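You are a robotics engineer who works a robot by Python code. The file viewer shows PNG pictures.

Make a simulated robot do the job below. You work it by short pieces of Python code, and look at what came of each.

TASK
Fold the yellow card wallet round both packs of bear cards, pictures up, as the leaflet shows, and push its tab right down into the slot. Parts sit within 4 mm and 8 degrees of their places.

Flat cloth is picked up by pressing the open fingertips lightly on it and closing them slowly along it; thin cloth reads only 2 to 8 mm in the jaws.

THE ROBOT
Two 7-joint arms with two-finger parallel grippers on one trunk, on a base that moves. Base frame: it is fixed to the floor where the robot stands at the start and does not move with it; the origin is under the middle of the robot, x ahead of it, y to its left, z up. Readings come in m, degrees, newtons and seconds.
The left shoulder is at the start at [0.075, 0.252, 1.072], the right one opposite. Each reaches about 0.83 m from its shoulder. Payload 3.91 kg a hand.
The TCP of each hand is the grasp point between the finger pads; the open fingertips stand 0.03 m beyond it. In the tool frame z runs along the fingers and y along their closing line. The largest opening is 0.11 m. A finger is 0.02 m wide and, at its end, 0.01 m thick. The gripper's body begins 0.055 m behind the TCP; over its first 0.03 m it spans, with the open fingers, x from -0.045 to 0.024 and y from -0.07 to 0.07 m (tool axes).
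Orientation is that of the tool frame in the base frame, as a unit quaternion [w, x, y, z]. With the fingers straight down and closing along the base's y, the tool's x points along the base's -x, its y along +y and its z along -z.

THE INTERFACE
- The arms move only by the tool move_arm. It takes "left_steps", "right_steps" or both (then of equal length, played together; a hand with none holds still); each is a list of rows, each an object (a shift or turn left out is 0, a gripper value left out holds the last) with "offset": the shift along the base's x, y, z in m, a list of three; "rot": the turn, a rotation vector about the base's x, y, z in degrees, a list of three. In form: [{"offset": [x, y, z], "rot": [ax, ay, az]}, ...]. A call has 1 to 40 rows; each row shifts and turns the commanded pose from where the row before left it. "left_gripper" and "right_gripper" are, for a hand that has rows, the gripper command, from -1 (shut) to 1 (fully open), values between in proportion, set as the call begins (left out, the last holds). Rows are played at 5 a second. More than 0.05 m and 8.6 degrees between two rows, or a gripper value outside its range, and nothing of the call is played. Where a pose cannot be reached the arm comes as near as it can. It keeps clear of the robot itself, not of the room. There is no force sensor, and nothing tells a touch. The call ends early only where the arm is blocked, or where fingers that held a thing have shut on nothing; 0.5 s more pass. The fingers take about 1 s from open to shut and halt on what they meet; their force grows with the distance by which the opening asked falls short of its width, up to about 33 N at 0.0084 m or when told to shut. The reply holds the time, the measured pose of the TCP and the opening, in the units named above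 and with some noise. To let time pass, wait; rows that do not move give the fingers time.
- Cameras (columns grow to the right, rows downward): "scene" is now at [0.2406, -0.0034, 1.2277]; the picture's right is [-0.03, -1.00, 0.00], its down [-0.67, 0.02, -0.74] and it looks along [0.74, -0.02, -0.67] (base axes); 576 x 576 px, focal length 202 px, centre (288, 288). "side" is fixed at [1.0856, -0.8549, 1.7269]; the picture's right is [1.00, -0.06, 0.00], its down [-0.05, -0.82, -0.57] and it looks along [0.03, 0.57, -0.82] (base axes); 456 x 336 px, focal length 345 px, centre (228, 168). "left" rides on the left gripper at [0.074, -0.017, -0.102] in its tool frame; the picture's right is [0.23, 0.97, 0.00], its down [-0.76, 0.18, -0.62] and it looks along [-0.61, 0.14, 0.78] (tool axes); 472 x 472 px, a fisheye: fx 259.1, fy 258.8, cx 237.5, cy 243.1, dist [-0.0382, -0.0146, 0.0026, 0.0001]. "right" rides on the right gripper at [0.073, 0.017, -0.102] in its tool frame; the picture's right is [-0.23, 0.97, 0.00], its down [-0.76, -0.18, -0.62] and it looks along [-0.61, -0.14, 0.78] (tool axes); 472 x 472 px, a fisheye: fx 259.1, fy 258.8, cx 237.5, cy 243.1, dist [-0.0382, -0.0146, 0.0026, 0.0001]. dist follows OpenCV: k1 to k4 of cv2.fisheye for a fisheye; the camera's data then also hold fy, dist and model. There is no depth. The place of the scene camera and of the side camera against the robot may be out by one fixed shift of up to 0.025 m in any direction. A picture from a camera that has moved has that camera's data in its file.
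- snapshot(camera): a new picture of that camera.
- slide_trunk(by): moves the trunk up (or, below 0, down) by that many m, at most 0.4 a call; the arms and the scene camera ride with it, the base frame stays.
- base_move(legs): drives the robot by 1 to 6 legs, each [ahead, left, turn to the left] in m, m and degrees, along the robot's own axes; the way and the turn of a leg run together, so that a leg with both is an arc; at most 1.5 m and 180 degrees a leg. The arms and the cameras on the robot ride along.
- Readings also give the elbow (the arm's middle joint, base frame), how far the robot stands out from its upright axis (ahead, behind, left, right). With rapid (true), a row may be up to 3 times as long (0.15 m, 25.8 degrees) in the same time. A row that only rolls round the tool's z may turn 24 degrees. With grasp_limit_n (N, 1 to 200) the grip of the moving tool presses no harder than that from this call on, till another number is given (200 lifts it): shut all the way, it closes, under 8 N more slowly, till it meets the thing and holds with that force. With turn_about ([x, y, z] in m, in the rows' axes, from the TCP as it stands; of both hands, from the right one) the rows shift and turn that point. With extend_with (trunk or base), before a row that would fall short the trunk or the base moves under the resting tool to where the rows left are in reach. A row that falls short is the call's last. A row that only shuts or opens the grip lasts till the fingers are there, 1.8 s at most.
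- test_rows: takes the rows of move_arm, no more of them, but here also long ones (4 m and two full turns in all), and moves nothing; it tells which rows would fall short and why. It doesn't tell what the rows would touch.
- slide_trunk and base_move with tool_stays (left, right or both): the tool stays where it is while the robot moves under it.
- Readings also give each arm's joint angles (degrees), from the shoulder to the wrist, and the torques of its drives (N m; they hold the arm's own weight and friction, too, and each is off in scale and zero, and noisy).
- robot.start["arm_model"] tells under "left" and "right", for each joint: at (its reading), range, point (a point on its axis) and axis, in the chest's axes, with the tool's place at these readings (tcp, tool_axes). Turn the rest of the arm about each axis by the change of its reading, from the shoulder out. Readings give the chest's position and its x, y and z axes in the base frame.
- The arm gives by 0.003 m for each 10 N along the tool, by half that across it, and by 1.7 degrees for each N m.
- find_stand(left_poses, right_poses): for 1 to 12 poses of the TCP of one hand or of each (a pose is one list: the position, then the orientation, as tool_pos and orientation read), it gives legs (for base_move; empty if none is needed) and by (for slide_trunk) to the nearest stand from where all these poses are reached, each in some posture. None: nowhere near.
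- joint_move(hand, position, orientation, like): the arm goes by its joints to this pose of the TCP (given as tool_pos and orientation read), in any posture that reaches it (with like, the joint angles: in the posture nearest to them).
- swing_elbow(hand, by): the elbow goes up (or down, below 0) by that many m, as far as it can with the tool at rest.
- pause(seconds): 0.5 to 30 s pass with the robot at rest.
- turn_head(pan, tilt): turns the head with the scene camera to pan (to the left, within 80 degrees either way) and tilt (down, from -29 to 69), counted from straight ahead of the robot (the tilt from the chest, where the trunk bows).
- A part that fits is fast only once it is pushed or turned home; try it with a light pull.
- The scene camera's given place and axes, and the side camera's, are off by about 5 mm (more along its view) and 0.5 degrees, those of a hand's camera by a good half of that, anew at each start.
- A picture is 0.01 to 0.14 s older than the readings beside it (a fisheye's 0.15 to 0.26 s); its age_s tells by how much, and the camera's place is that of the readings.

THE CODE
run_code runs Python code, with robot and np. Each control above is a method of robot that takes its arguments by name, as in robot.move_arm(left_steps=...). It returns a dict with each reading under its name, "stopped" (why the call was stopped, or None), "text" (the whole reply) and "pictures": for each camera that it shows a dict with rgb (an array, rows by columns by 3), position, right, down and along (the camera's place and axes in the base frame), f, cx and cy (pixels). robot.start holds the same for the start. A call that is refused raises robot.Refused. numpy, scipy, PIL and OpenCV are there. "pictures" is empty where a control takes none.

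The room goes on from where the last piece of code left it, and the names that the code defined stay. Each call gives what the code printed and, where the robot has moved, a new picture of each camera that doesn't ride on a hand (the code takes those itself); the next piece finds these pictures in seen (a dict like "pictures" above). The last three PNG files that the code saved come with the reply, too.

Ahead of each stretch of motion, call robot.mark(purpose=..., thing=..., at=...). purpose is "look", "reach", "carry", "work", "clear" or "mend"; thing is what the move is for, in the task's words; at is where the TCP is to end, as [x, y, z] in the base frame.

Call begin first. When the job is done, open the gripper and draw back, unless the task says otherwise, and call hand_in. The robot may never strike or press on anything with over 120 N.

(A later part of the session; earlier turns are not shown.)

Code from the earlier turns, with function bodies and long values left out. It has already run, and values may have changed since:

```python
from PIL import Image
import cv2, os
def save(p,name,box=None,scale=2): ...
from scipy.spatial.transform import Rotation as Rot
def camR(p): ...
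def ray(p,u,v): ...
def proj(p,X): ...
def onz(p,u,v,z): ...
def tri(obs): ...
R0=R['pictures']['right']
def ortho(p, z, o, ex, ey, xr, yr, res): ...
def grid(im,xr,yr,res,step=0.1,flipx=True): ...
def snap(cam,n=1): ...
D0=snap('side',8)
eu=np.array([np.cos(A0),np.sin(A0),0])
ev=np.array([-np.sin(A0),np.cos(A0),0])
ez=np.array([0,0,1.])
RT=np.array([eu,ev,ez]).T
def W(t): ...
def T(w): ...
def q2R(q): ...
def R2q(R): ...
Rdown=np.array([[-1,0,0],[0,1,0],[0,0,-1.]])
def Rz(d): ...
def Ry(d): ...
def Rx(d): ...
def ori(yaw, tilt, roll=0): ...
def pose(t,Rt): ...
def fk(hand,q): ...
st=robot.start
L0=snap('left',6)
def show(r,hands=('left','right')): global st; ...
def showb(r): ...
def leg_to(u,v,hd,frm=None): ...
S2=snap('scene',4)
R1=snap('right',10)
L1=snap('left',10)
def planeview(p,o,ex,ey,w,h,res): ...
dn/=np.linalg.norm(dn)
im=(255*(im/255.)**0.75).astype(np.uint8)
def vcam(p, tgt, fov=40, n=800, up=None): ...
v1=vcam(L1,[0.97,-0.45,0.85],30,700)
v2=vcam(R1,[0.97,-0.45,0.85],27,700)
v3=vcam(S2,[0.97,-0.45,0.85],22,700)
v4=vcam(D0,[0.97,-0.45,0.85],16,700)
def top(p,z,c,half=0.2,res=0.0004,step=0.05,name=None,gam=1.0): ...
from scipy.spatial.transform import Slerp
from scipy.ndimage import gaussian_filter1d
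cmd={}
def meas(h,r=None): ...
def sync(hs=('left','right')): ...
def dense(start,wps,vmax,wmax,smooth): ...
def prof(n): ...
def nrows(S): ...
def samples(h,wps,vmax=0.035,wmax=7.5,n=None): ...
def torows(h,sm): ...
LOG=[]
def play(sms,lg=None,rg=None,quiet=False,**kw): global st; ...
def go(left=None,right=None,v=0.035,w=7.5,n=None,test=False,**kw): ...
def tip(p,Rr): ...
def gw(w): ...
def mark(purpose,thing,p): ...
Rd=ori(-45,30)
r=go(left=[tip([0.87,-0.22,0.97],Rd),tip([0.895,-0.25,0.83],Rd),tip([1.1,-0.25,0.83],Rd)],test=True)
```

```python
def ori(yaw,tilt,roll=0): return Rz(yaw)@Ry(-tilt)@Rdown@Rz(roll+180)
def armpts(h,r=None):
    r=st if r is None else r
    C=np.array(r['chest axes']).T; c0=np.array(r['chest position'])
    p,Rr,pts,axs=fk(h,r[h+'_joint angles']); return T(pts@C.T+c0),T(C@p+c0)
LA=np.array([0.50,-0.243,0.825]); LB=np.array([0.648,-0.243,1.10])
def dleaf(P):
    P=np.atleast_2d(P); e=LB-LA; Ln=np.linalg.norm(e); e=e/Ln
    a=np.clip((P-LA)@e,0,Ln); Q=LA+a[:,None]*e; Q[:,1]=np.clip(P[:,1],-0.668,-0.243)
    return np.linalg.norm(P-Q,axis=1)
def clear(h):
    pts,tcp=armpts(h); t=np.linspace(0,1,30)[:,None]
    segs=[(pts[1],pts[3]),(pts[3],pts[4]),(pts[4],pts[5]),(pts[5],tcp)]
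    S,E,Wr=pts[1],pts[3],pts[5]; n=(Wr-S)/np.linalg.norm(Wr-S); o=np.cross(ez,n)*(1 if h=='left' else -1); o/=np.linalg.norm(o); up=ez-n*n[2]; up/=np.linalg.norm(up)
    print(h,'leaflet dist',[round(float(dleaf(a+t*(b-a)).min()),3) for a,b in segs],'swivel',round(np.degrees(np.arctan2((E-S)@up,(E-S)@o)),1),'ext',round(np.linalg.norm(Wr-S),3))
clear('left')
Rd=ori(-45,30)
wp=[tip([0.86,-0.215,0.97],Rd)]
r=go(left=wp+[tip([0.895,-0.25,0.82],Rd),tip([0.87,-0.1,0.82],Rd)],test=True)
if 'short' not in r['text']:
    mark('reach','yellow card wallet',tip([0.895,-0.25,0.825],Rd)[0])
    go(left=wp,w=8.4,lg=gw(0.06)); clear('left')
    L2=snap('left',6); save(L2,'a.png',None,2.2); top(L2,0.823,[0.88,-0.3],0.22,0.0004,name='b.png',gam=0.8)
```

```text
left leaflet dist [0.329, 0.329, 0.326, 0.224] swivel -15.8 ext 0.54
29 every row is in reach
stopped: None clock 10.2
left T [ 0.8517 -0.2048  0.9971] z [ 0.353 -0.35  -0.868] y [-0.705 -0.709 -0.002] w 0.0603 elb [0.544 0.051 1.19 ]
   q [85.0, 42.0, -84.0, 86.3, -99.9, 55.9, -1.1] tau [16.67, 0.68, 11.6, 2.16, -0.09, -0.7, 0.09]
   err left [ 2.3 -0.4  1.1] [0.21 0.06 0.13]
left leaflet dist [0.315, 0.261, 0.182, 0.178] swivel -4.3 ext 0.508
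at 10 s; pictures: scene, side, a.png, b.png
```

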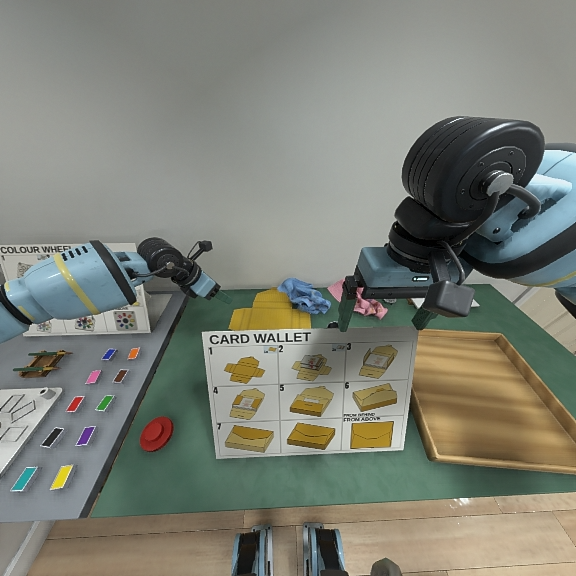

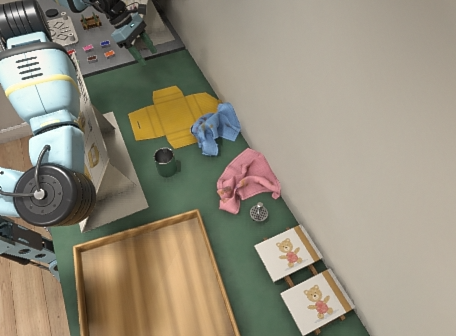

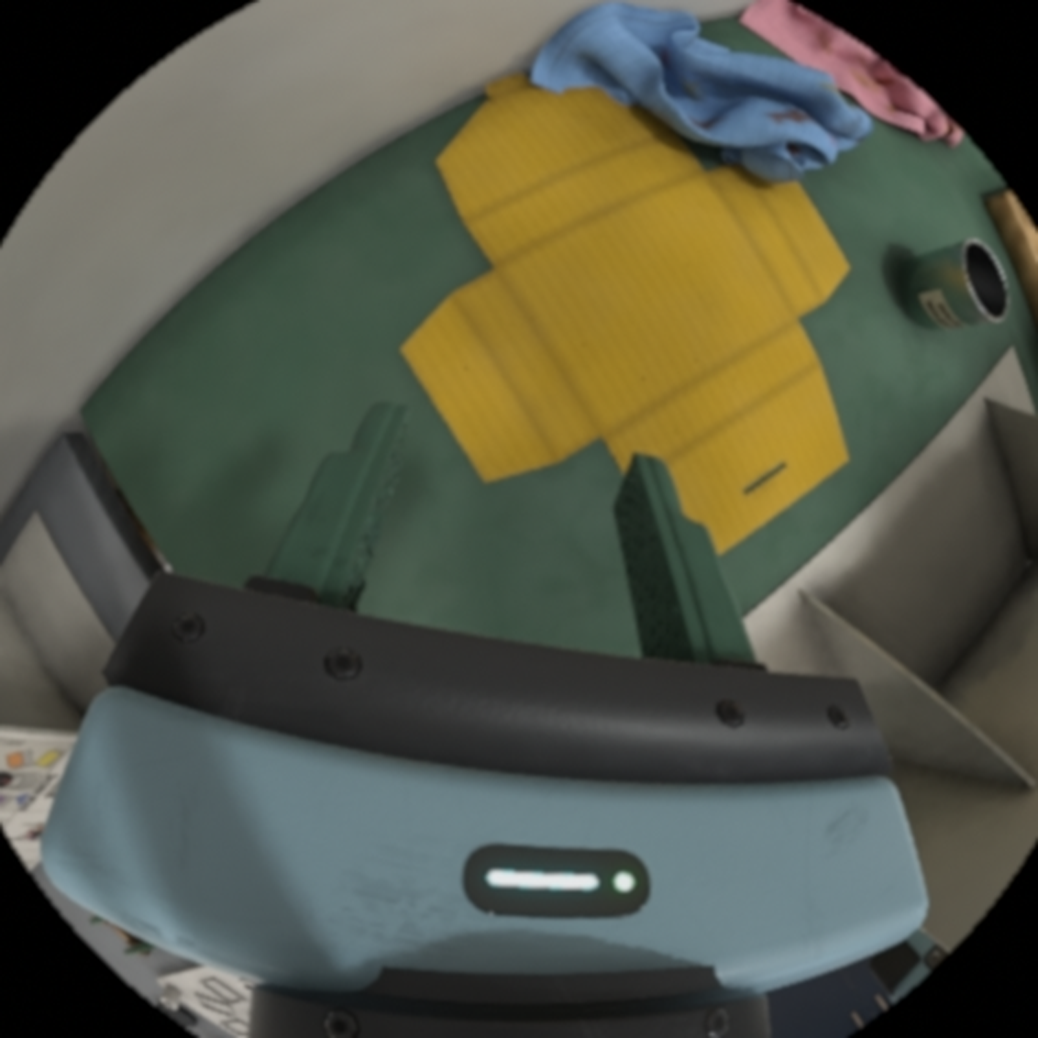

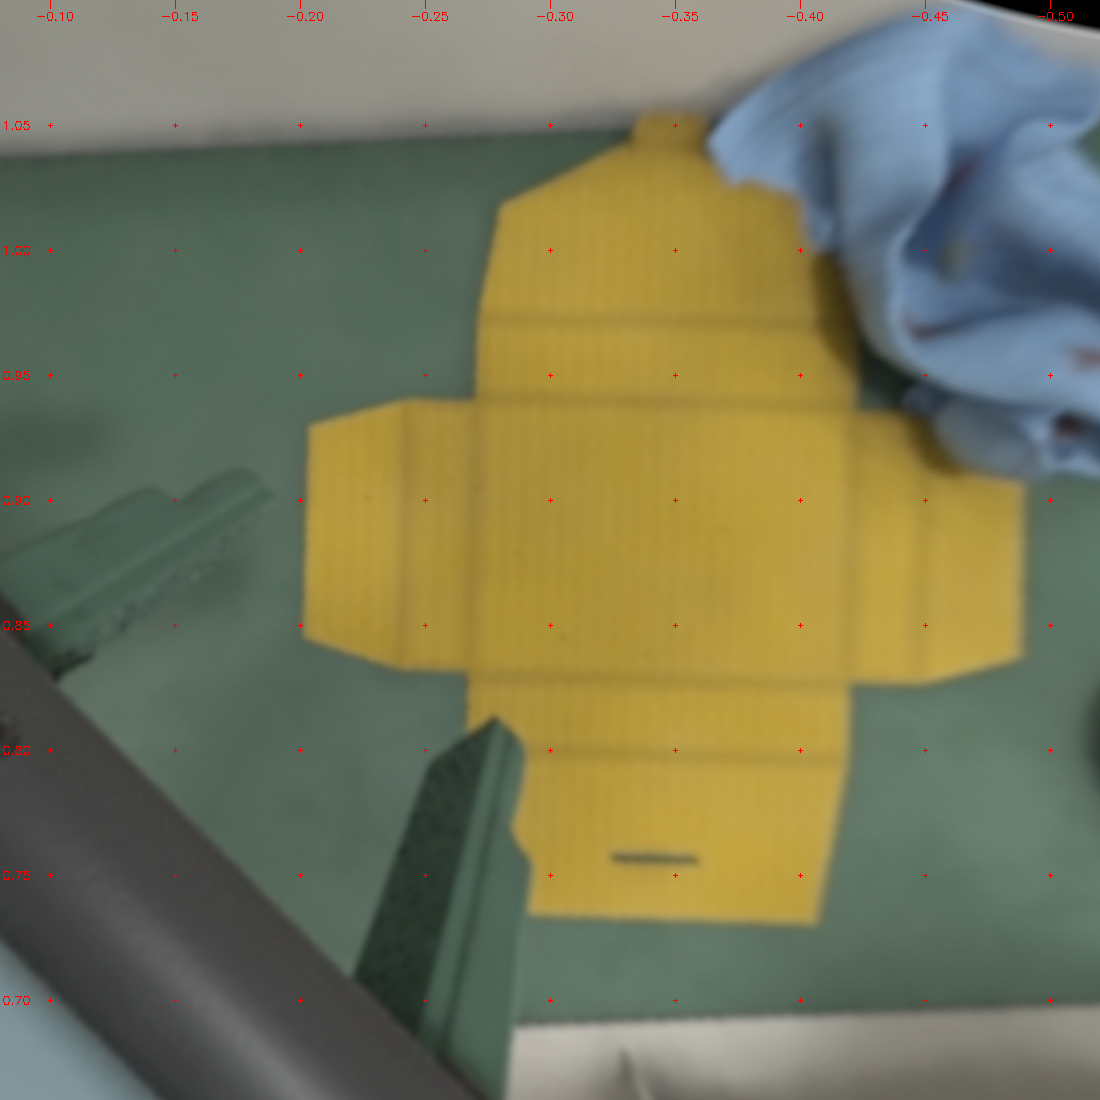

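```python
ps=[robot.snapshot(camera='left') for i in range(4)]
for q in ps: p=q['pictures']['left']; print(T(p['position']),T(p['along']))
print(ps[0]['text'])
CAM={'left':(np.array([0.074,-0.017,-0.102]),None),'right':(np.array([0.073,0.017,-0.102]),None)}
for h,p,r in (('left',L0,robot.start),('left',L2,st),('right',R0,robot.start),('right',R1,st)):
    Rt=q2R(r[h+'_orientation']); print(h,Rt.T@(p['position']-np.array(r[h+'_tool_pos'])),(Rt.T@camR(p)).T.ravel())
def toolcam(h,p):
    s=1 if h=='left' else -1
    Rc=np.array([[0.2277*s,0.9737,0],[-0.7610,0.1780*s,-0.6238],[-0.6074,0.1420*s,0.7816]]).T
    U,_,Vt=np.linalg.svd(Rc); Rc=U@Vt
    q=dict(p); q['position']=np.array([0.0735,-0.017*s,-0.102]); q['right'],q['down'],q['along']=Rc.T; return q
def draw(p,polys,box=None,scale=4,name=None,col=(255,0,0),gam=1,world=False):
    if box is None: box=(0,0,p['rgb'].shape[1],p['rgb'].shape[0])
    im=Image.fromarray(p['rgb']).crop(box); im=np.array(im.resize((int(im.width*scale),int(im.height*scale)),Image.LANCZOS))
    if gam!=1: im=(255*(im/255.)**gam).astype(np.uint8)
    for P_ in polys:
        P_=np.array(P_,float); P_=P_ if world else W(P_)
        D=np.concatenate([np.linspace(P_[i],P_[i+1],8) for i in range(len(P_)-1)]) if len(P_)>1 else P_
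        uv=(proj(p,D)-np.array(box[:2]))*scale-0.5
        if len(P_)==1: cv2.circle(im,tuple(int(x) for x in uv[0]),3,col,1)
        else: cv2.polylines(im,[(uv*16).astype(np.int32)],False,col,1,cv2.LINE_AA,4)
    if name: save(im,name,None,1)
    return im
def fing(w):
    out=[]
    for s in(1,-1):
        out.append([[0.01,s*w/2,-0.03],[0.01,s*w/2,0.03],[-0.01,s*w/2,0.03],[-0.01,s*w/2,-0.03]])
        out.append([[0.01,s*w/2,0.03],[0.01,s*(w/2+0.01),0.03],[0.01,s*(w/2+0.01),0.0]])
    return out
draw(toolcam('left',L2),fing(0.0603),(100,160,360,320),6,'a.png',gam=0.7,world=True)
draw(toolcam('right',R1),fing(0.1099),(70,150,430,320),4.3,'b.png',gam=0.7,world=True);
```

```text
[ 0.8708 -0.2017  1.1218] [-0.1963 -0.0017 -0.9806]
[ 0.8708 -0.2017  1.1218] [-0.1963 -0.0017 -0.9806]
[ 0.8708 -0.2017  1.1218] [-0.1963 -0.0017 -0.9806]
[ 0.8708 -0.2017  1.1218] [-0.1963 -0.0017 -0.9806]
taken
left [ 0.0745 -0.0167 -0.1038] [ 0.2274  0.9738 -0.0008 -0.7602  0.1769 -0.6251 -0.6087  0.1428  0.7805]
left [ 0.0718 -0.0159 -0.1025] [ 0.2263  0.974  -0.0006 -0.7617  0.1767 -0.6233 -0.607   0.1415  0.7821]
right [ 0.0732  0.0189 -0.1041] [-0.2302  0.9731  0.0003 -0.7607 -0.1799 -0.6235 -0.6067 -0.1438  0.7818]
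right [ 0.073   0.0194 -0.1026] [-0.23    0.9732  0.0021 -0.7602 -0.1783 -0.6247 -0.6077 -0.1453  0.7807]
at 10 s; pictures: a.png, b.png
```

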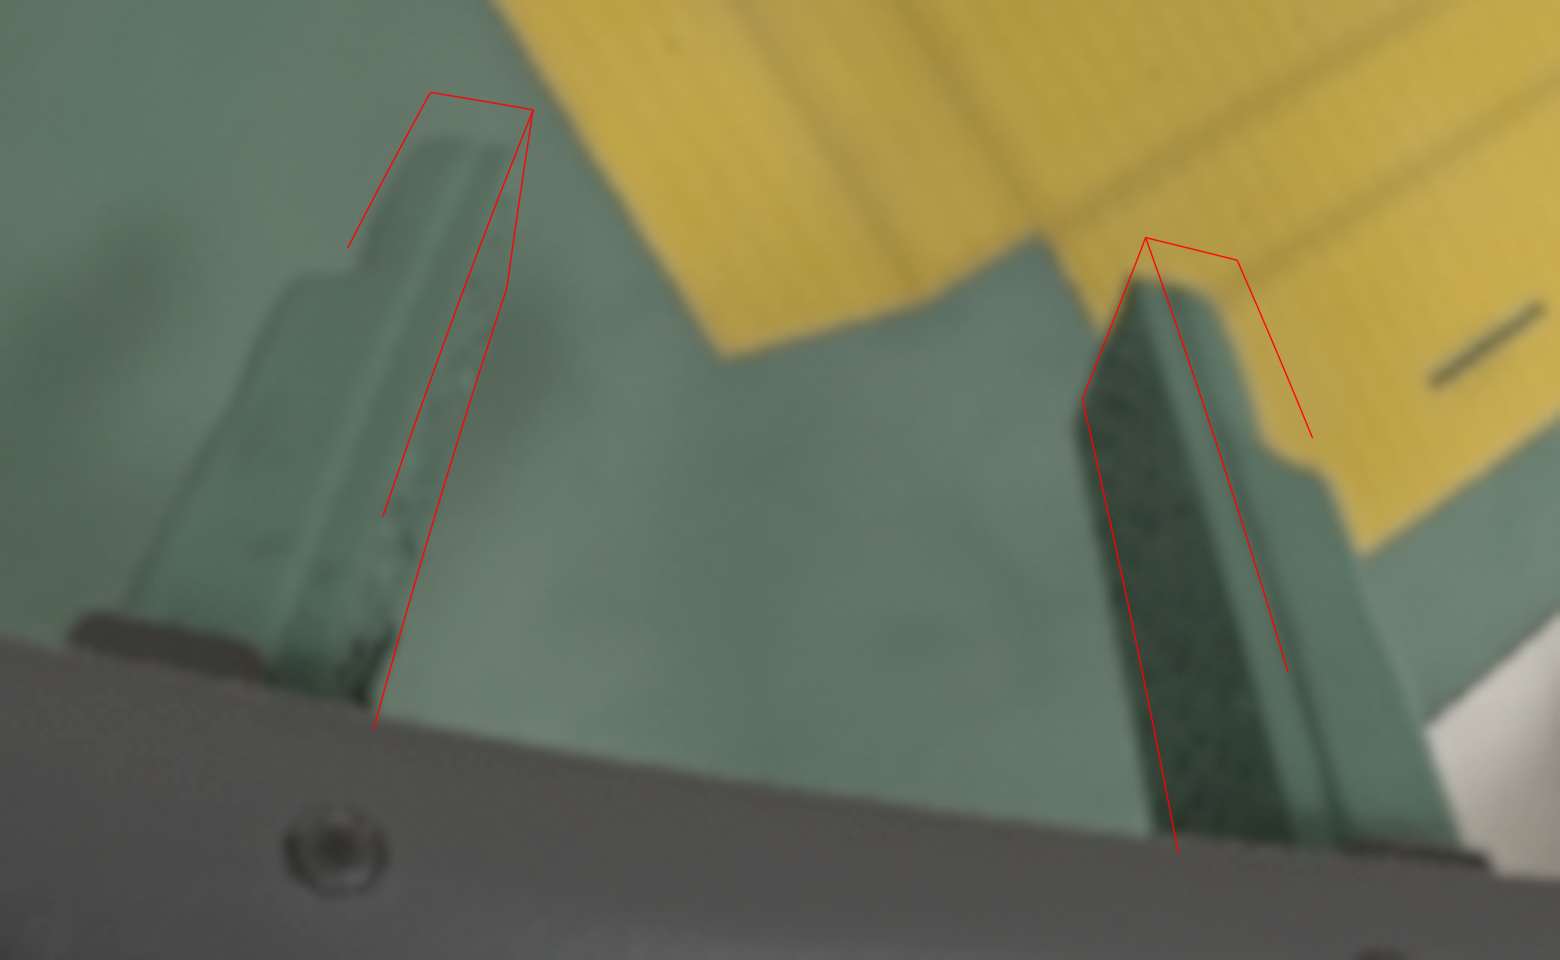

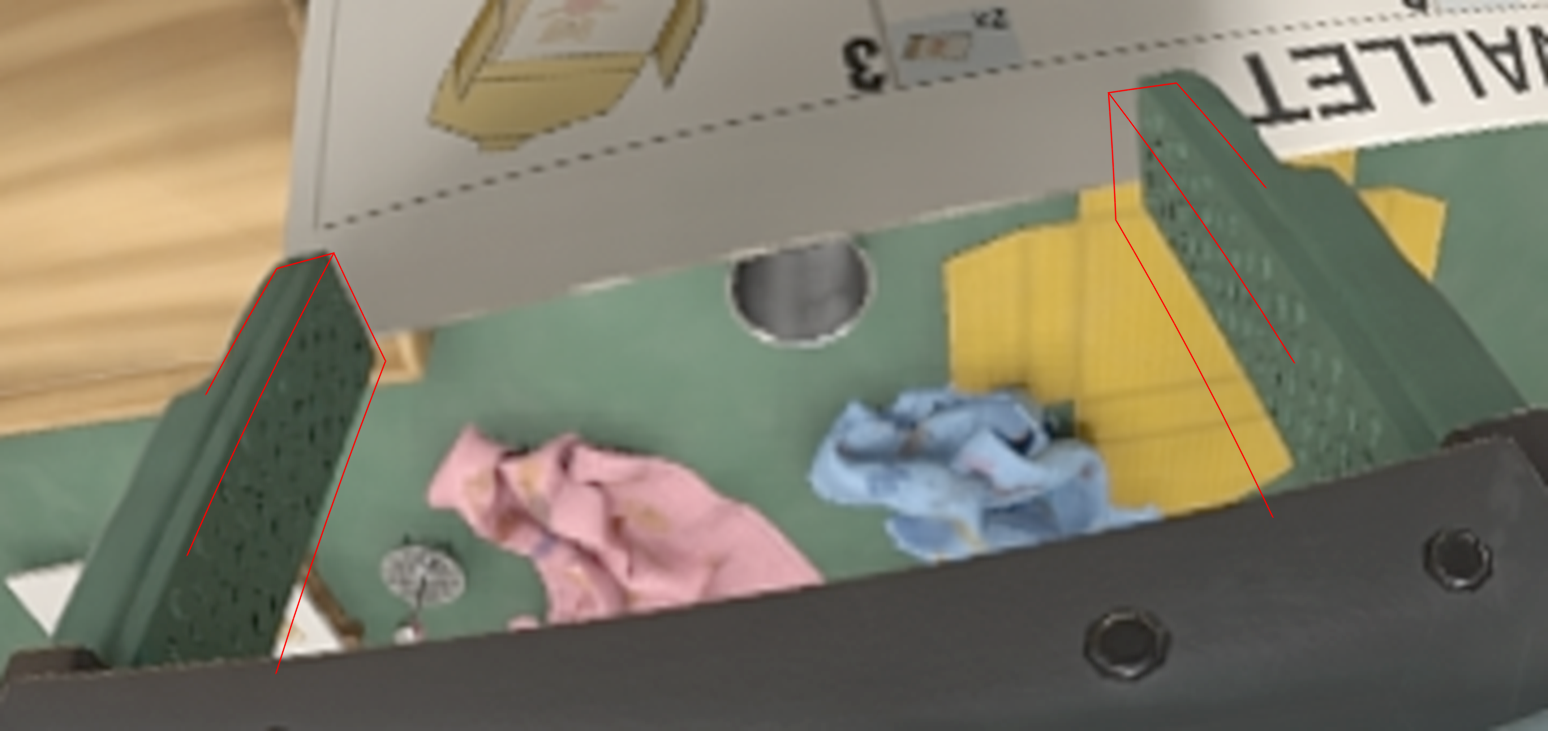

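```python
from scipy.optimize import least_squares
from scipy.ndimage import map_coordinates
CAL={'left':np.zeros(6),'right':np.zeros(6)}
def adj(p,c):
    q=dict(p); Rc=camR(p); U,_,Vt=np.linalg.svd(Rc); Rc=U@Vt
    q['position']=np.array(p['position'])+Rc@c[:3]; R2=Rc@Rot.from_rotvec(c[3:6]).as_matrix(); q['right'],q['down'],q['along']=R2.T; return q
def prof_at(p,uv,nrm,srch):
    s=np.arange(-srch,srch+0.01,0.25); pts=uv[None]+s[:,None]*nrm[None]
    if 'f32' not in p: p['f32']=p['rgb'].astype(np.float32)
    v=cv2.remap(p['f32'],(pts[:,0]-0.5).astype(np.float32)[None],(pts[:,1]-0.5).astype(np.float32)[None],cv2.INTER_CUBIC)[0]
    return s,v
def find_edge(p,a,b,kind='edge',srch=4,ts=None,thr=4):
    a=np.array(a,float);b=np.array(b,float); out=[]
    if ts is None:
        n=int(np.clip(np.linalg.norm(proj(p,a)-proj(p,b))/5,3,12)); ts=np.linspace(0.15,0.85,n)
    for t in ts:
        X=a+t*(b-a); uv=proj(p,X); d=proj(p,X+(b-a)*1e-3)-uv; d/=np.linalg.norm(d); nr=np.array([-d[1],d[0]])
        H,Wd=p['rgb'].shape[:2]
        if not(6<uv[0]<Wd-6 and 6<uv[1]<H-6): continue
        if p.get('model')=='fisheye' and np.hypot(uv[0]-p['cx'],uv[1]-p['cy'])>258: continue
        s,v=prof_at(p,uv,nr,srch); v=(v+prof_at(p,uv+d,nr,srch)[1]+prof_at(p,uv-d,nr,srch)[1])/3
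        if kind=='line':
            if min(v[0,0]-v[0,2],v[-1,0]-v[-1,2])<50: continue
            g=gaussian_filter1d(v.sum(1),5,order=2,mode='nearest')*16; th=1.5
        elif kind=='yel':
            y=v[:,0]-v[:,2]
            if not(max(y[0],y[-1])>60 and -15<min(y[0],y[-1])<25): continue
            g=np.abs(gaussian_filter1d(v[:,0],3,order=1,mode='nearest'))*4; th=thr
        else:
            g=np.linalg.norm(gaussian_filter1d(v,3,axis=0,order=1,mode='nearest'),axis=1)*4; th=thr
        i=int(np.argmax(g))
        if i<2 or i>len(s)-3 or g[i]<th: continue
        o=0.5*(g[i-1]-g[i+1])/(g[i-1]-2*g[i]+g[i+1])
        out.append((t,uv+nr*(s[i]+o*0.25),nr))
    return out
DN=['bx','by','sw','sf','sx','sxt','fw','ff','fyt','slot','bw','l1','ly1','l2','ly2']
DIM=dict(bx=0.0555,by=0.0765,sw=0.028,sf=0.04,sx=0.0545,sxt=0.043,fw=0.03,ff=0.066,fyt=0.065,slot=0.042,bw=0.032,l1=0.047,ly1=0.067,l2=0.072,ly2=0.015)
def blank_edges(D):
    g=type('o',(),D); E=[]
    for s in(1,-1):
        E+=[([-g.bx,s*g.by],[g.bx,s*g.by],'line'),([-g.sx,s*(g.by+g.sw)],[g.sx,s*(g.by+g.sw)],'line'),([s*g.bx,-g.by],[s*g.bx,g.by],'line'),
            ([-g.sxt,s*(g.by+g.sw+g.sf)],[g.sxt,s*(g.by+g.sw+g.sf)],'yel')]
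        for k in(1,-1): E+=[([k*g.sx,s*g.by],[k*g.sx,s*(g.by+g.sw)],'yel'),([k*g.sx,s*(g.by+g.sw)],[k*g.sxt,s*(g.by+g.sw+g.sf)],'yel')]
        E+=[([-g.bx,s*g.by],[-g.bx-g.fw,s*g.by],'yel'),([-g.bx-g.fw,s*g.by],[-g.bx-g.fw-g.ff,s*g.fyt],'yel'),
            ([g.bx,s*g.by],[g.bx+g.bw,s*g.by],'yel'),([g.bx+g.bw,s*g.by],[g.bx+g.bw+g.l1,s*g.ly1],'yel'),([g.bx+g.bw+g.l1,s*g.ly1],[g.bx+g.bw+g.l2,s*g.ly2],'yel')]
    E+=[([-g.bx-g.fw,-g.by],[-g.bx-g.fw,g.by],'line'),([g.bx+g.bw,-g.by],[g.bx+g.bw,g.by],'line'),([-g.bx-g.fw-g.ff,-g.fyt],[-g.bx-g.fw-g.ff,g.fyt],'yel'),([-g.bx-g.fw-g.slot,-0.016],[-g.bx-g.fw-g.slot,0.016],'line')]
    return E
def B2T(bp,x):
    x=np.atleast_1d(np.array(x,float))
    if x.shape[-1]==2: x=np.concatenate([x,np.zeros(x.shape[:-1]+(1,))],-1)
    return x@Rz(bp[3]).T+np.array(bp[:3])
def blank_obs(p,bp,D,srch=4,sel=None):
    O=[]
    for i,(a,b,k) in enumerate(blank_edges(D)):
        if sel is not None and not sel(a,b): continue
        for t,uv,nr in find_edge(p,W(B2T(bp,a)),W(B2T(bp,b)),k,srch): O.append((i,t,*uv,*nr))
    return np.array(O)
def blank_res(p,bp,D,O):
    E=blank_edges(D); A=np.array([e[0] for e in E]);B=np.array([e[1] for e in E]); i=O[:,0].astype(int)
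    X=W(B2T(bp,A[i]+O[:,1:2]*(B[i]-A[i]))); return ((proj(p,X)-O[:,2:4])*O[:,4:6]).sum(1)
def fit_blank(p,bp,D=None,freez=False,sel=None,srs=(8,5,4)):
    D=D or DIM; bp=np.array(bp,float); idx=[0,1,2,3] if freez else [0,1,3]
    for sr in srs:
        O=blank_obs(p,bp,D,sr,sel)
        def f(x): b=bp.copy(); b[idx]=x; return blank_res(p,b,D,O)
        s=least_squares(f,bp[idx],loss='cauchy',f_scale=sr/6,x_scale=np.array([.001,.001,.001,.5])[idx]); bp[idx]=s.x
    return bp,O,np.median(np.abs(s.fun))
views=[]
for nm,h,p,b0 in (('L1','left',L1,[0.888,-0.345,0.825,-2.8]),('L2','left',L2,[0.883,-0.345,0.823,-1.6]),('R1','right',R1,[0.880,-0.348,0.822,-1.6])):
    bp,O,m=fit_blank(p,b0,freez=True); print(nm,bp,len(O),m); views.append((h,p,O))
a1=draw(toolcam('left',L0),[],(110,160,170,230),10,gam=0.7); a2=draw(toolcam('left',L1),[],(110,160,170,230),10,gam=0.7); a3=draw(toolcam('left',L1),[],(300,200,360,270),10,gam=0.7)
save(np.hstack([a1,a2,a3]),'a.png',None,1)
```

```text
L1 [ 0.8881 -0.3456  0.8265 -3.3733] 153 0.2839478331790718
L2 [ 0.8836 -0.3458  0.8218 -1.5172] 198 0.25041207525624853
R1 [ 0.8728 -0.3477  0.8302 -3.0545] 68 0.22012235299702082
at 10 s; pictures: a.png
```

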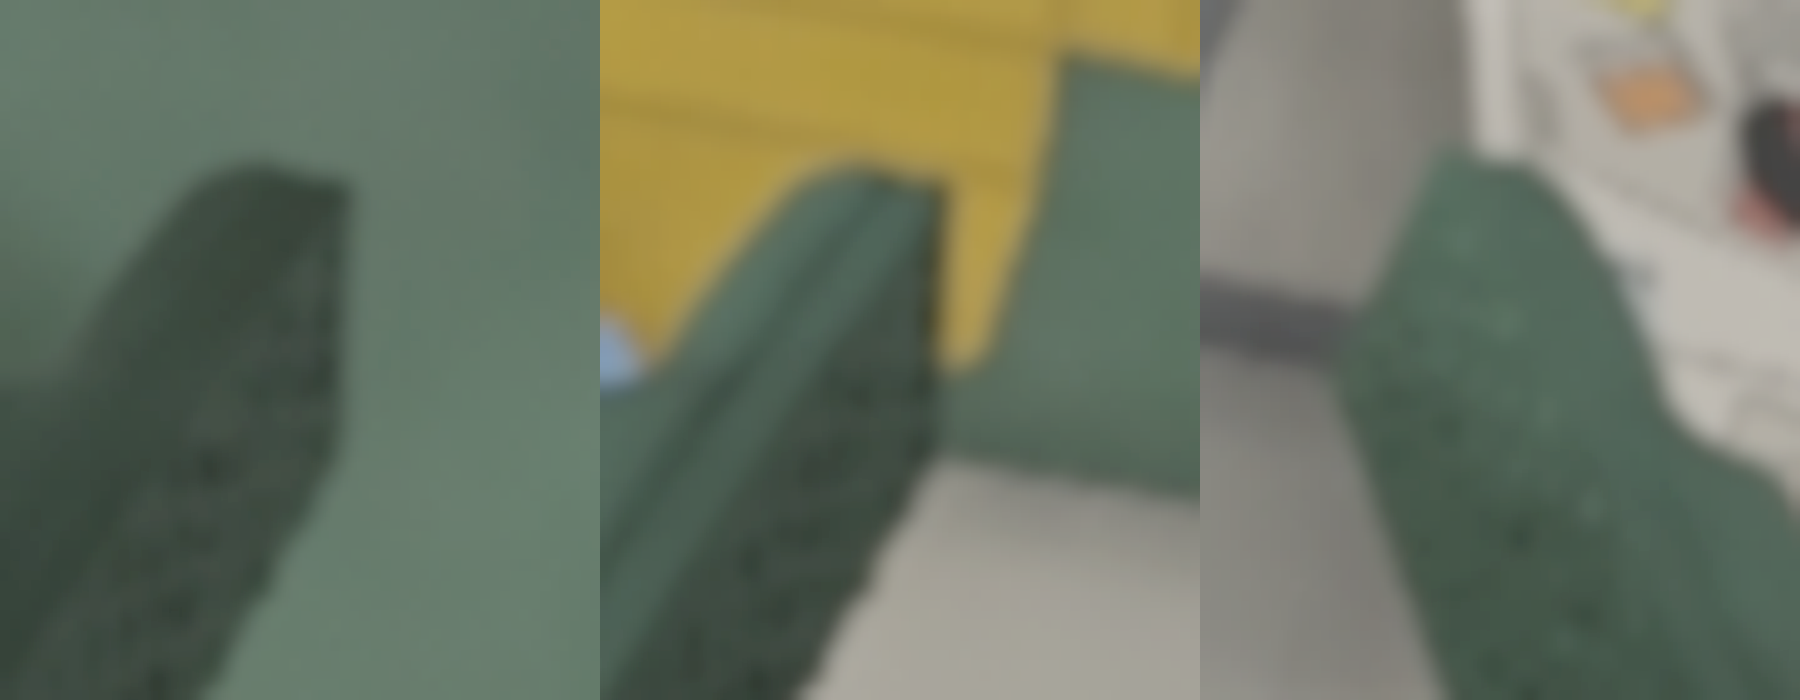

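```python
FP={'left':[(0.1102,-1,1,145.3,178.4),(0.1102,-1,-1,144.2,205.5),(0.1102,1,1,323.5,214.5),(0.1102,1,-1,313.5,238),
            (0.0602,1,1,100+1127/6,160+276/6),(0.0602,1,-1,100+1073/6,160+425/6),(0.0602,-1,1,100+512/6,160+148/6)],
    'right':[(0.11,-1,1,70+330/4.3,150+250/4.3),(0.11,-1,-1,70+377/4.3,150+357/4.3),(0.11,1,1,70+1139/4.3,150+78/4.3),(0.11,1,-1,70+1142/4.3,150+205/4.3)]}
SC={'left':np.array([(188,627),(342,663),(729,712),(838,715)])/2.2,'right':np.array([(176,719),(289,717),(730,660),(899,614)])/2.2}
TC={'left':toolcam('left',L2),'right':toolcam('right',R1)}
def BA(views,bps,verbose=True):
    # views: (hand,pic,obs,index of blank pose)
    nb=len(bps); nv=len(views)
    x0=np.r_[CAL['left'],CAL['right'],[DIM[k] for k in DN],0.01,0.03,0.024,-0.062,0.06,0.033,bps[0][2],np.array(bps)[:,[0,1,3]].ravel(),np.zeros(6*nv)]
    def un(x):
        c={'left':x[:6],'right':x[6:12]}; D=dict(zip(DN,x[12:27])); fg=x[27:33]; z=x[33]; b=x[34:34+3*nb].reshape(nb,3); b=np.c_[b[:,:2],np.full(nb,z),b[:,2]]
        return c,D,fg,b,x[34+3*nb:].reshape(nv,6)
    def f(x,parts=False):
        c,D,fg,b,nz=un(x); R_=[]
        for h in c:
            tc=adj(TC[h],c[h]); F=np.array(FP[h])
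            R_.append(((proj(tc,np.c_[F[:,2]*fg[0],F[:,1]*F[:,0]/2,np.full(len(F),fg[1])])-F[:,3:])/0.5).ravel())
            R_.append(np.r_[c[h][:3]/0.003,c[h][3:]/np.radians(0.5)])
        R_.append([(fg[0]-0.01)/0.0005,(fg[1]-0.03)/0.001]); R_.append((fg[2:]-x0[29:33])/0.01)
        for (h,p,O,k),n_ in zip(views,nz):
            e=blank_res(adj(p,c[h]+n_),b[k],D,O)/0.6; R_.append(np.sign(e)*np.sqrt(np.log1p(e**2)))
            R_.append(np.r_[n_[:3]/0.0007,n_[3:]/np.radians(0.1)])
        return R_ if parts else np.concatenate(R_)
    s=least_squares(f,x0,x_scale='jac'); c,D,fg,b,nz=un(s.x); sd=np.sqrt(np.diag(np.linalg.pinv(s.jac.T@s.jac)))
    if verbose:
        for h in c: print(h,(c[h][:3]*1000).round(1),np.degrees(c[h][3:]).round(2))
        print({k:round(v*1000,1) for k,v in D.items()}); print('finger',fg[:2],'z sd',sd[33]); print(b); print(np.c_[nz[:,:3]*1000,np.degrees(nz[:,3:])].round(2))
        pr=f(s.x,True); print(pr[0].round(1),pr[2].round(1)); print([round(float(np.median(np.abs(e)))*0.6,2) for e in pr[6::2]])
    return c,D,b
views=[(h,p,O,0) for h,p,O in views]
CAL,DIM,bps=BA(views,[[0.885,-0.345,0.823,-2.5]])
```

```text
left [ 2.1 -1.6 -2.1] [ 0.3  -0.24  0.22]
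right [-0.9  0.3  6.5] [-0.2  -0.2   0.13]
{'bx': np.float64(57.1), 'by': np.float64(77.7), 'sw': np.float64(28.1), 'sf': np.float64(40.4), 'sx': np.float64(55.6), 'sxt': np.float64(43.6), 'fw': np.float64(30.2), 'ff': np.float64(66.8), 'fyt': np.float64(67.7), 'slot': np.float64(42.4), 'bw': np.float64(33.5), 'l1': np.float64(45.2), 'ly1': np.float64(71.1), 'l2': np.float64(59.0), 'ly2': np.float64(50.0)}
finger [0.0094 0.0291] z sd 0.0017592827204837278
[[ 0.8847 -0.3496  0.8178 -2.5353]]
[[-0.28 -0.21  0.21  0.11  0.15 -0.27]
 [-0.39  0.48 -0.19 -0.13 -0.21  0.36]
 [-0.28  0.19  0.05 -0.03 -0.02 -0.06]]
[-0.7  0.4 -0.8  0.8  1.9 -0.4 -0.2 -0.6 -0.3 -1.  -1.5 -0.6  2.2  1.1] [-1.  -0.4  1.1 -0.9 -0.7  1.   0.8  0.2]
[0.25, 0.18, 0.21]
at 10 s; pictures: none, as the robot has not moved
```

```python
DIM['l2']=DIM['l1']+(DIM['l2']-DIM['l1'])*(DIM['ly1']-0.016)/(DIM['ly1']-DIM['ly2']); DIM['ly2']=0.016
go(left=[tip([0.892,-0.254,0.85],Rd)]); clear('left')
L3=snap('left',6); save(L3,'a.png',None,2.2)
bp,O,m=fit_blank(adj(L3,CAL['left']),bps[0],freez=True); print(bp,len(O),m)
views=[(h,p,fit_blank(adj(p,CAL[h]),bps[0],freez=True)[1],0) for h,p in(('left',L1),('left',L2),('right',R1),('left',L3))]
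CAL,DIM,bps=BA(views,bps)
def fixl2():
    DIM['l2']=DIM['l1']+(DIM['l2']-DIM['l1'])*(DIM['ly1']-0.016)/(DIM['ly1']-DIM['ly2']); DIM['ly2']=0.016
fixl2()
```

```text
stopped: None clock 11.9
left T [ 0.8833 -0.2424  0.8752] z [ 0.352 -0.351 -0.868] y [-0.709 -0.705 -0.003] w 0.0603 elb [ 0.568 -0.016  1.131]
   q [75.2, 28.0, -85.5, 64.8, -101.9, 45.4, -9.6] tau [18.19, 0.94, 9.69, 3.08, -0.02, -0.71, 0.08]
   err left [ 1.9  1.  -0.8] [ 0.28  0.01 -0.19]
left leaflet dist [0.24, 0.191, 0.16, 0.191] swivel -5.2 ext 0.573
[ 0.8828 -0.3498  0.8204 -3.7757] 210 0.274858151274359
left [ 2.6 -2.1 -2. ] [ 0.19 -0.4   0.13]
right [-1.4  0.2  6.7] [-0.18 -0.06  0.27]
{'bx': np.float64(56.9), 'by': np.float64(77.3), 'sw': np.float64(28.0), 'sf': np.float64(40.4), 'sx': np.float64(55.6), 'sxt': np.float64(43.8), 'fw': np.float64(30.3), 'ff': np.float64(66.4), 'fyt': np.float64(66.3), 'slot': np.float64(42.3), 'bw': np.float64(33.2), 'l1': np.float64(46.0), 'ly1': np.float64(69.3), 'l2': np.float64(116.0), 'ly2': np.float64(-43.0)}
finger [0.0094 0.0293] z sd 0.001297292642393469
[[ 0.8842 -0.3492  0.8197 -3.0708]]
[[-0.12 -0.43  0.4   0.11  0.15 -0.12]
 [-0.06  0.66 -1.02 -0.09 -0.2   0.62]
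 [-0.18  0.13  0.07 -0.02 -0.01 -0.01]
 [-0.13 -0.34  0.48 -0.03  0.   -0.43]]
[-0.6  0.3 -0.7  0.7  1.9 -0.2 -0.3 -0.4 -0.4 -0.9 -1.6 -0.6  2.1  1. ] [-1.  -0.1  1.2 -0.5 -0.8  0.7  0.7 -0.2]
[0.13, 0.3, 0.15, 0.19]
at 12 s; pictures: scene, side, a.png
```

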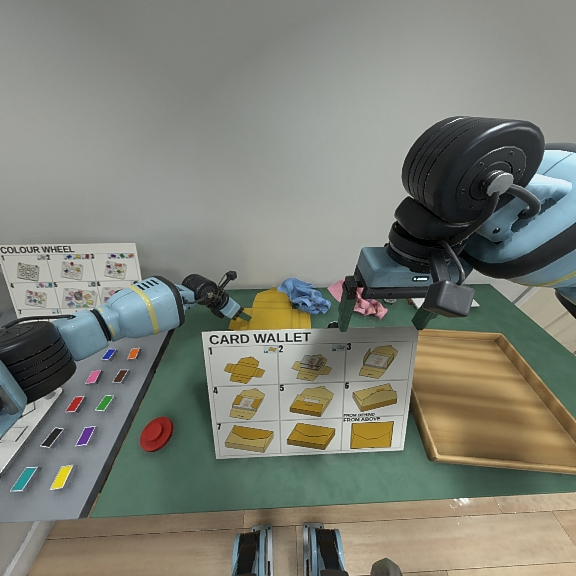

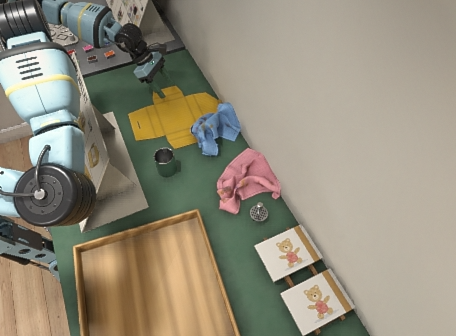

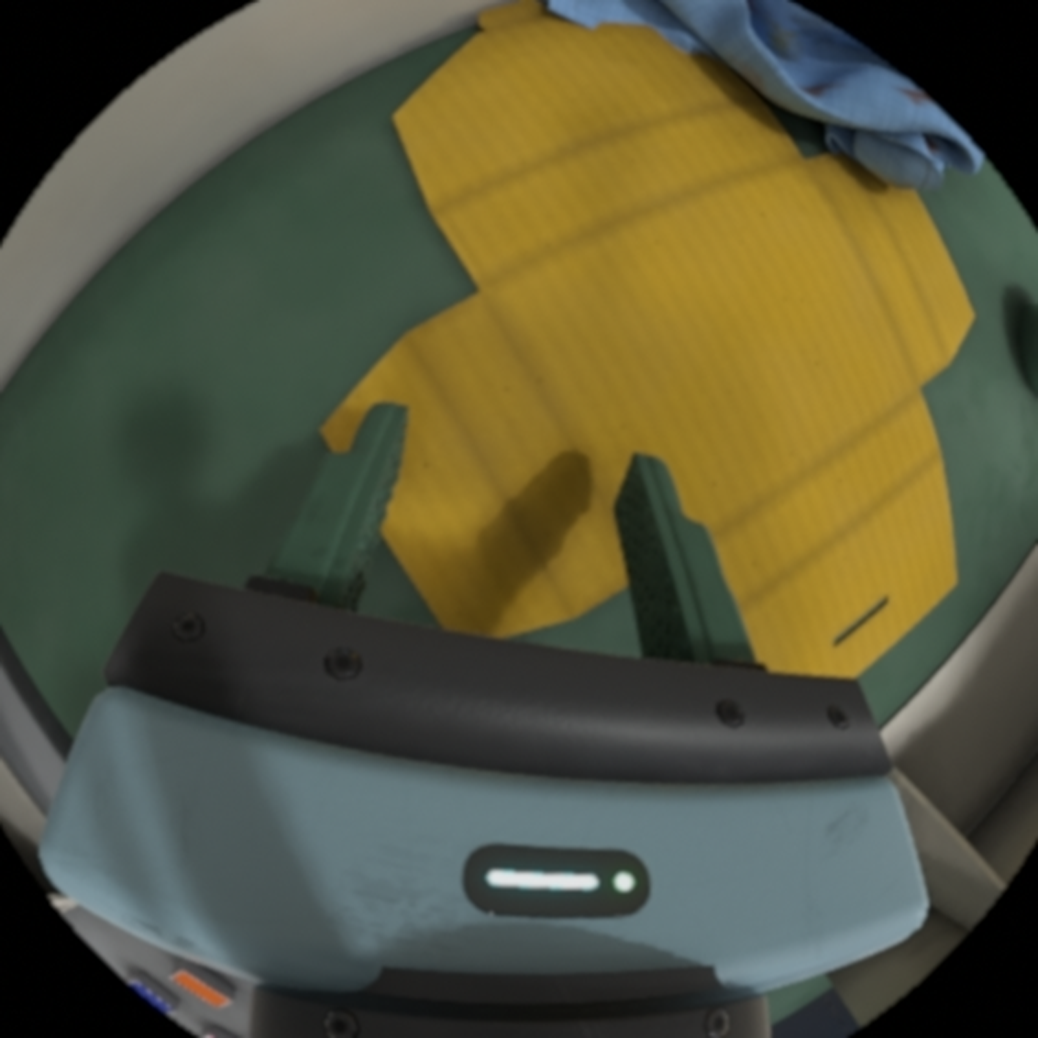

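```python
def force(h,r0,r1=None):
    r1=st if r1 is None else r1
    C=RT.T@np.array(r1['chest axes']).T
    p,Rr,pts,axs=fk(h,r1[h+'_joint angles']); pt=p+0.03*Rr[:,2]
    J=np.cross(axs,pt-pts)@C.T; dt=np.array(r1[h+'_joint torques'])-np.array(r0[h+'_joint torques'])
    wt=1/np.array([.6,.6,.5,.4,.15,.15,.15])
    return np.linalg.lstsq(J*wt[:,None],-dt*wt,rcond=None)[0].round(1)
print('colour leaflet corner',T(tri([(adj(L1,CAL['left']),712/2.2,339/2.2),(adj(L0,CAL['left']),571/2.2,592/2.2)])[0]))
r0=st
go(left=[tip([0.892,-0.254,0.8228],Rd)],v=0.008)
print(force('left',r0))
```

```text
colour leaflet corner [0.8381 0.0598 0.8229]
stopped: None clock 13.1
left T [ 0.8829 -0.2442  0.8538] z [ 0.355 -0.354 -0.865] y [-0.709 -0.706 -0.002] w 0.0603 elb [ 0.566 -0.03   1.117]
   q [73.0, 26.1, -85.3, 60.8, -101.2, 43.1, -12.3] tau [13.99, -0.29, 7.36, 1.99, -0.03, -0.32, 0.01]
   err left [ 1.5 -0.8  5. ] [ 0.02 -0.12 -0.12]
[-2.5  2.1  9. ]
at 13 s; pictures: scene, side
```

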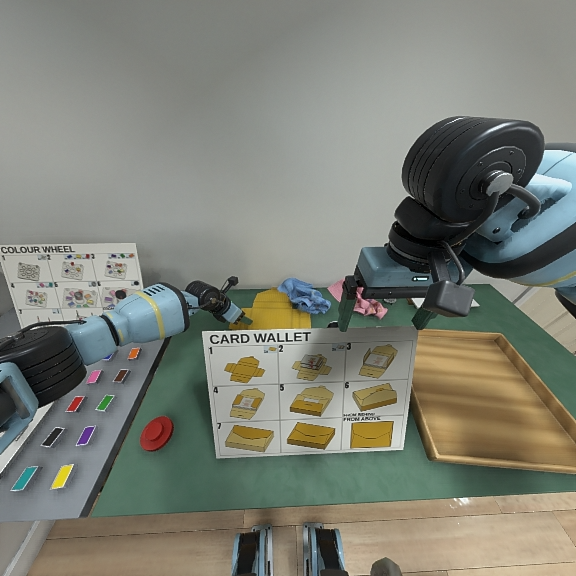

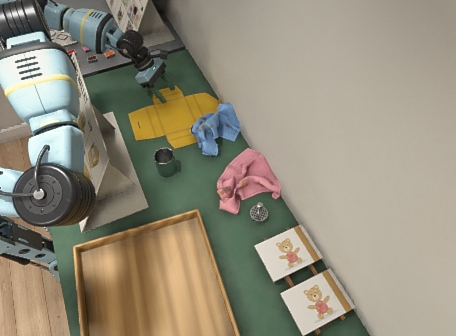

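```python
bp0=bps[0].copy()
def dragpose(bp,z=0.8236):
    Rr=Rz(bp[2]-bp0[3]); p=np.r_[bp[:2],0]+Rr@(np.array([0.892,-0.254,0])-np.r_[bp0[:2],0]); p[2]=z
    return tip(p,Rr@Rd)
mark('carry','yellow card wallet',dragpose([0.80,-0.175,-12])[0])
go(left=[dragpose([0.881,-0.342,-3.1]),dragpose([0.873,-0.28,-4])],v=0.012); print(force('left',r0)); clear('left')
def hs(h,n=4): return adj(snap(h,n),CAL[h])
L4=hs('left'); bp,O,m=fit_blank(L4,[0.873,-0.28,0.821,-4],freez=True); print(bp,len(O),m)
save(L4,'a.png',None,2)
```

```text
stopped: None clock 15.0
left T [ 0.8737 -0.1763  0.851 ] z [ 0.354 -0.363 -0.862] y [-0.716 -0.698  0.   ] w 0.0602 elb [0.544 0.016 1.117]
   q [71.3, 34.4, -82.8, 64.0, -96.1, 43.1, -21.1] tau [14.32, 2.8, 7.2, 1.22, -0.22, 0.36, 0.06]
   err left [ 1.8 -2.1  1.4] [-0.33 -0.32  0.17]
[ 1.9 -2.7  5.1]
left leaflet dist [0.274, 0.236, 0.206, 0.225] swivel -4.1 ext 0.575
[ 0.871  -0.2916  0.8189 -5.6188] 222 0.19706028919801505
at 15 s; pictures: scene, side, a.png
```

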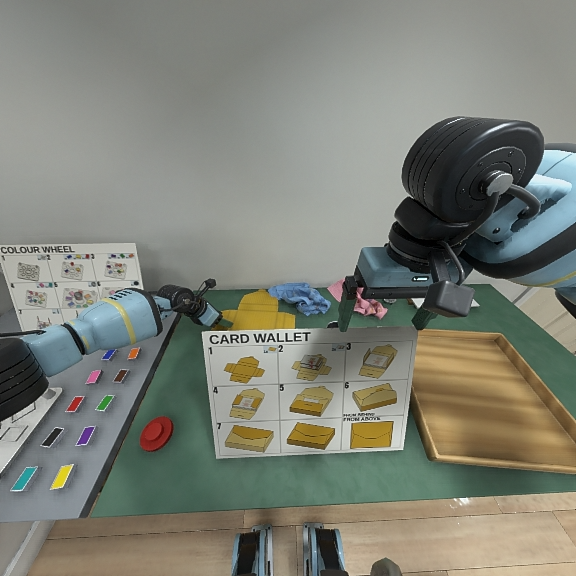

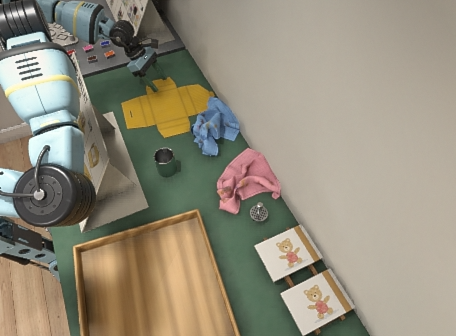

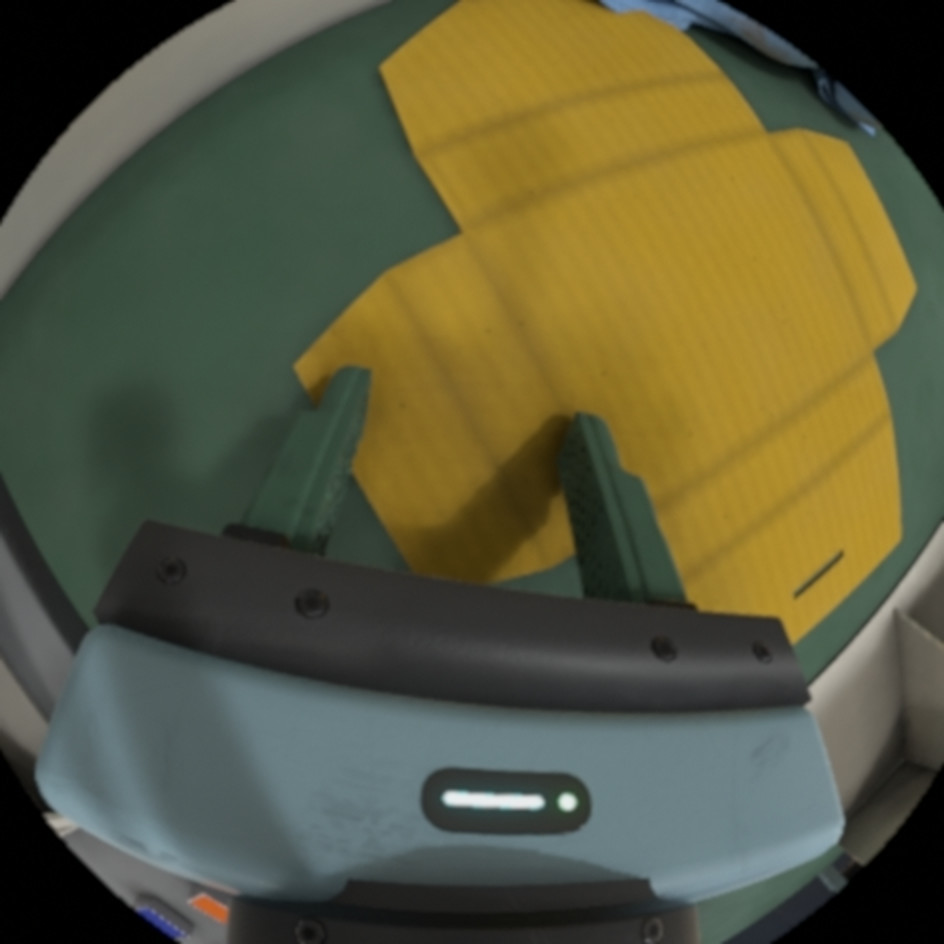

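```python
S3=snap('scene',3);D3=snap('side',3)
t=[0.97,-0.43,0.85]
save(np.vstack([np.hstack([vcam(S2,t,24,600)['rgb'],vcam(S3,t,24,600)['rgb']]),np.hstack([vcam(D0,t,18,600)['rgb'],vcam(D3,t,18,600)['rgb']])]),'a.png',None,1)
```

```text
at 15 s; pictures: a.png
```

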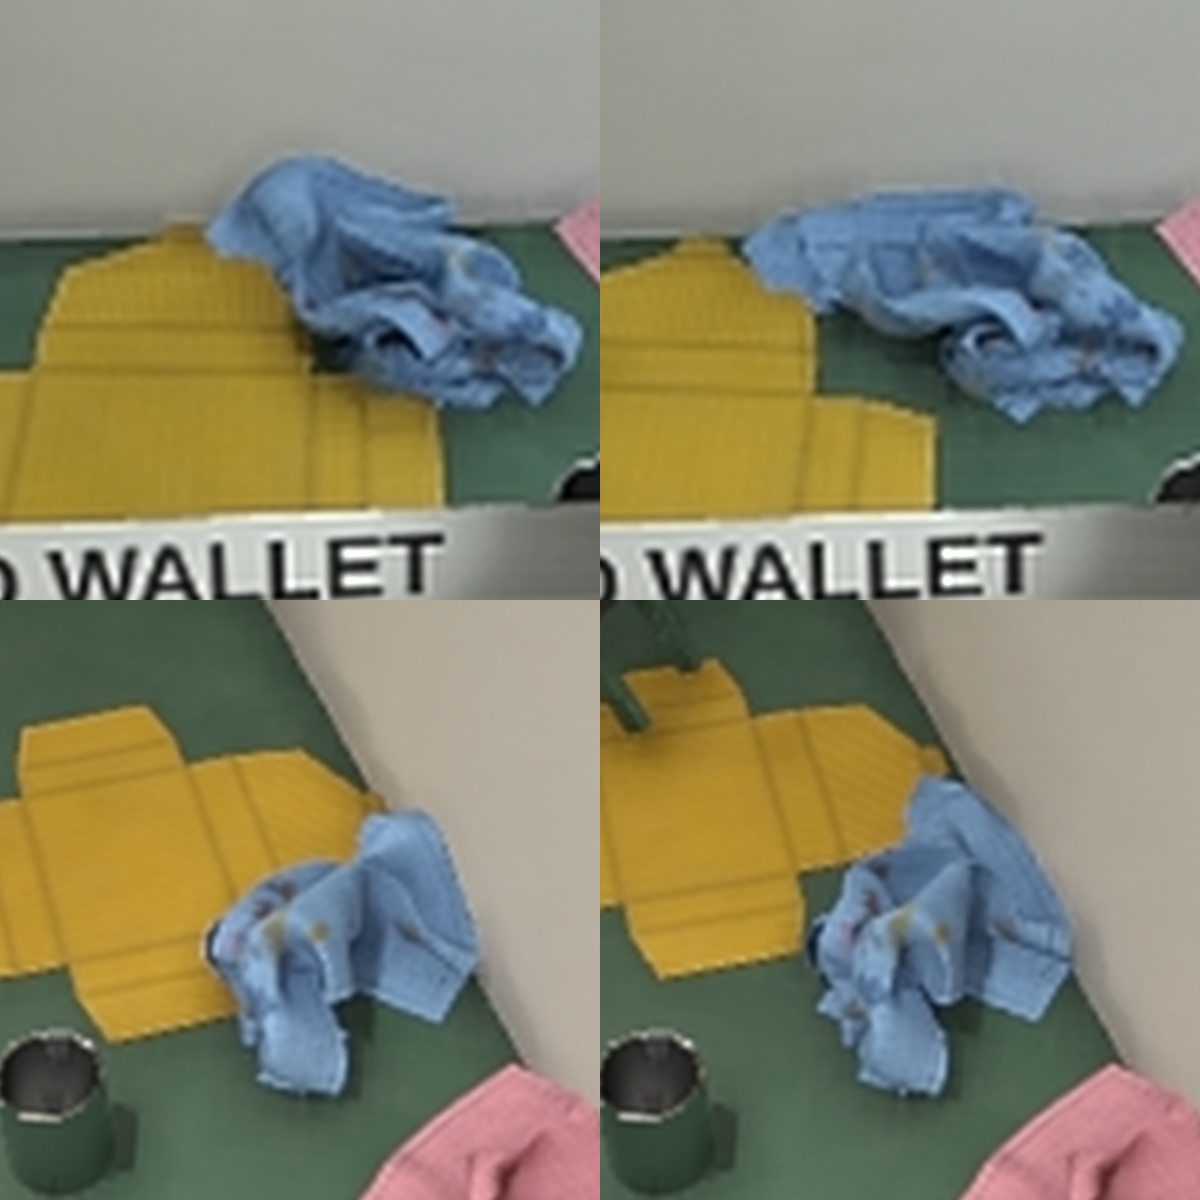

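```python
go(left=[dragpose([0.868,-0.215,-5],0.8232)],v=0.014); print(force('left',r0))
L4=hs('left'); bp,O,m=fit_blank(L4,[0.866,-0.232,0.820,-7],freez=True,srs=(14,8,5,4)); print(bp,len(O),m)
save(L4,'a.png',None,1.5)
```

```text
stopped: None clock 16.9
left T [ 0.8703 -0.1112  0.8523] z [ 0.346 -0.368 -0.863] y [-0.728 -0.685  0.   ] w 0.0603 elb [0.528 0.041 1.122]
   q [69.6, 39.4, -79.2, 61.0, -88.6, 45.1, -34.4] tau [13.11, 3.23, 6.83, 0.74, -0.58, 0.29, -0.03]
   err left [ 1.6 -2.   3.1] [-0.23 -0.19  0.19]
[ 1.4 -3.1  7. ]
[ 0.8602 -0.231   0.8206 -9.8138] 217 0.21895545075700767
at 17 s; pictures: scene, side, a.png
```

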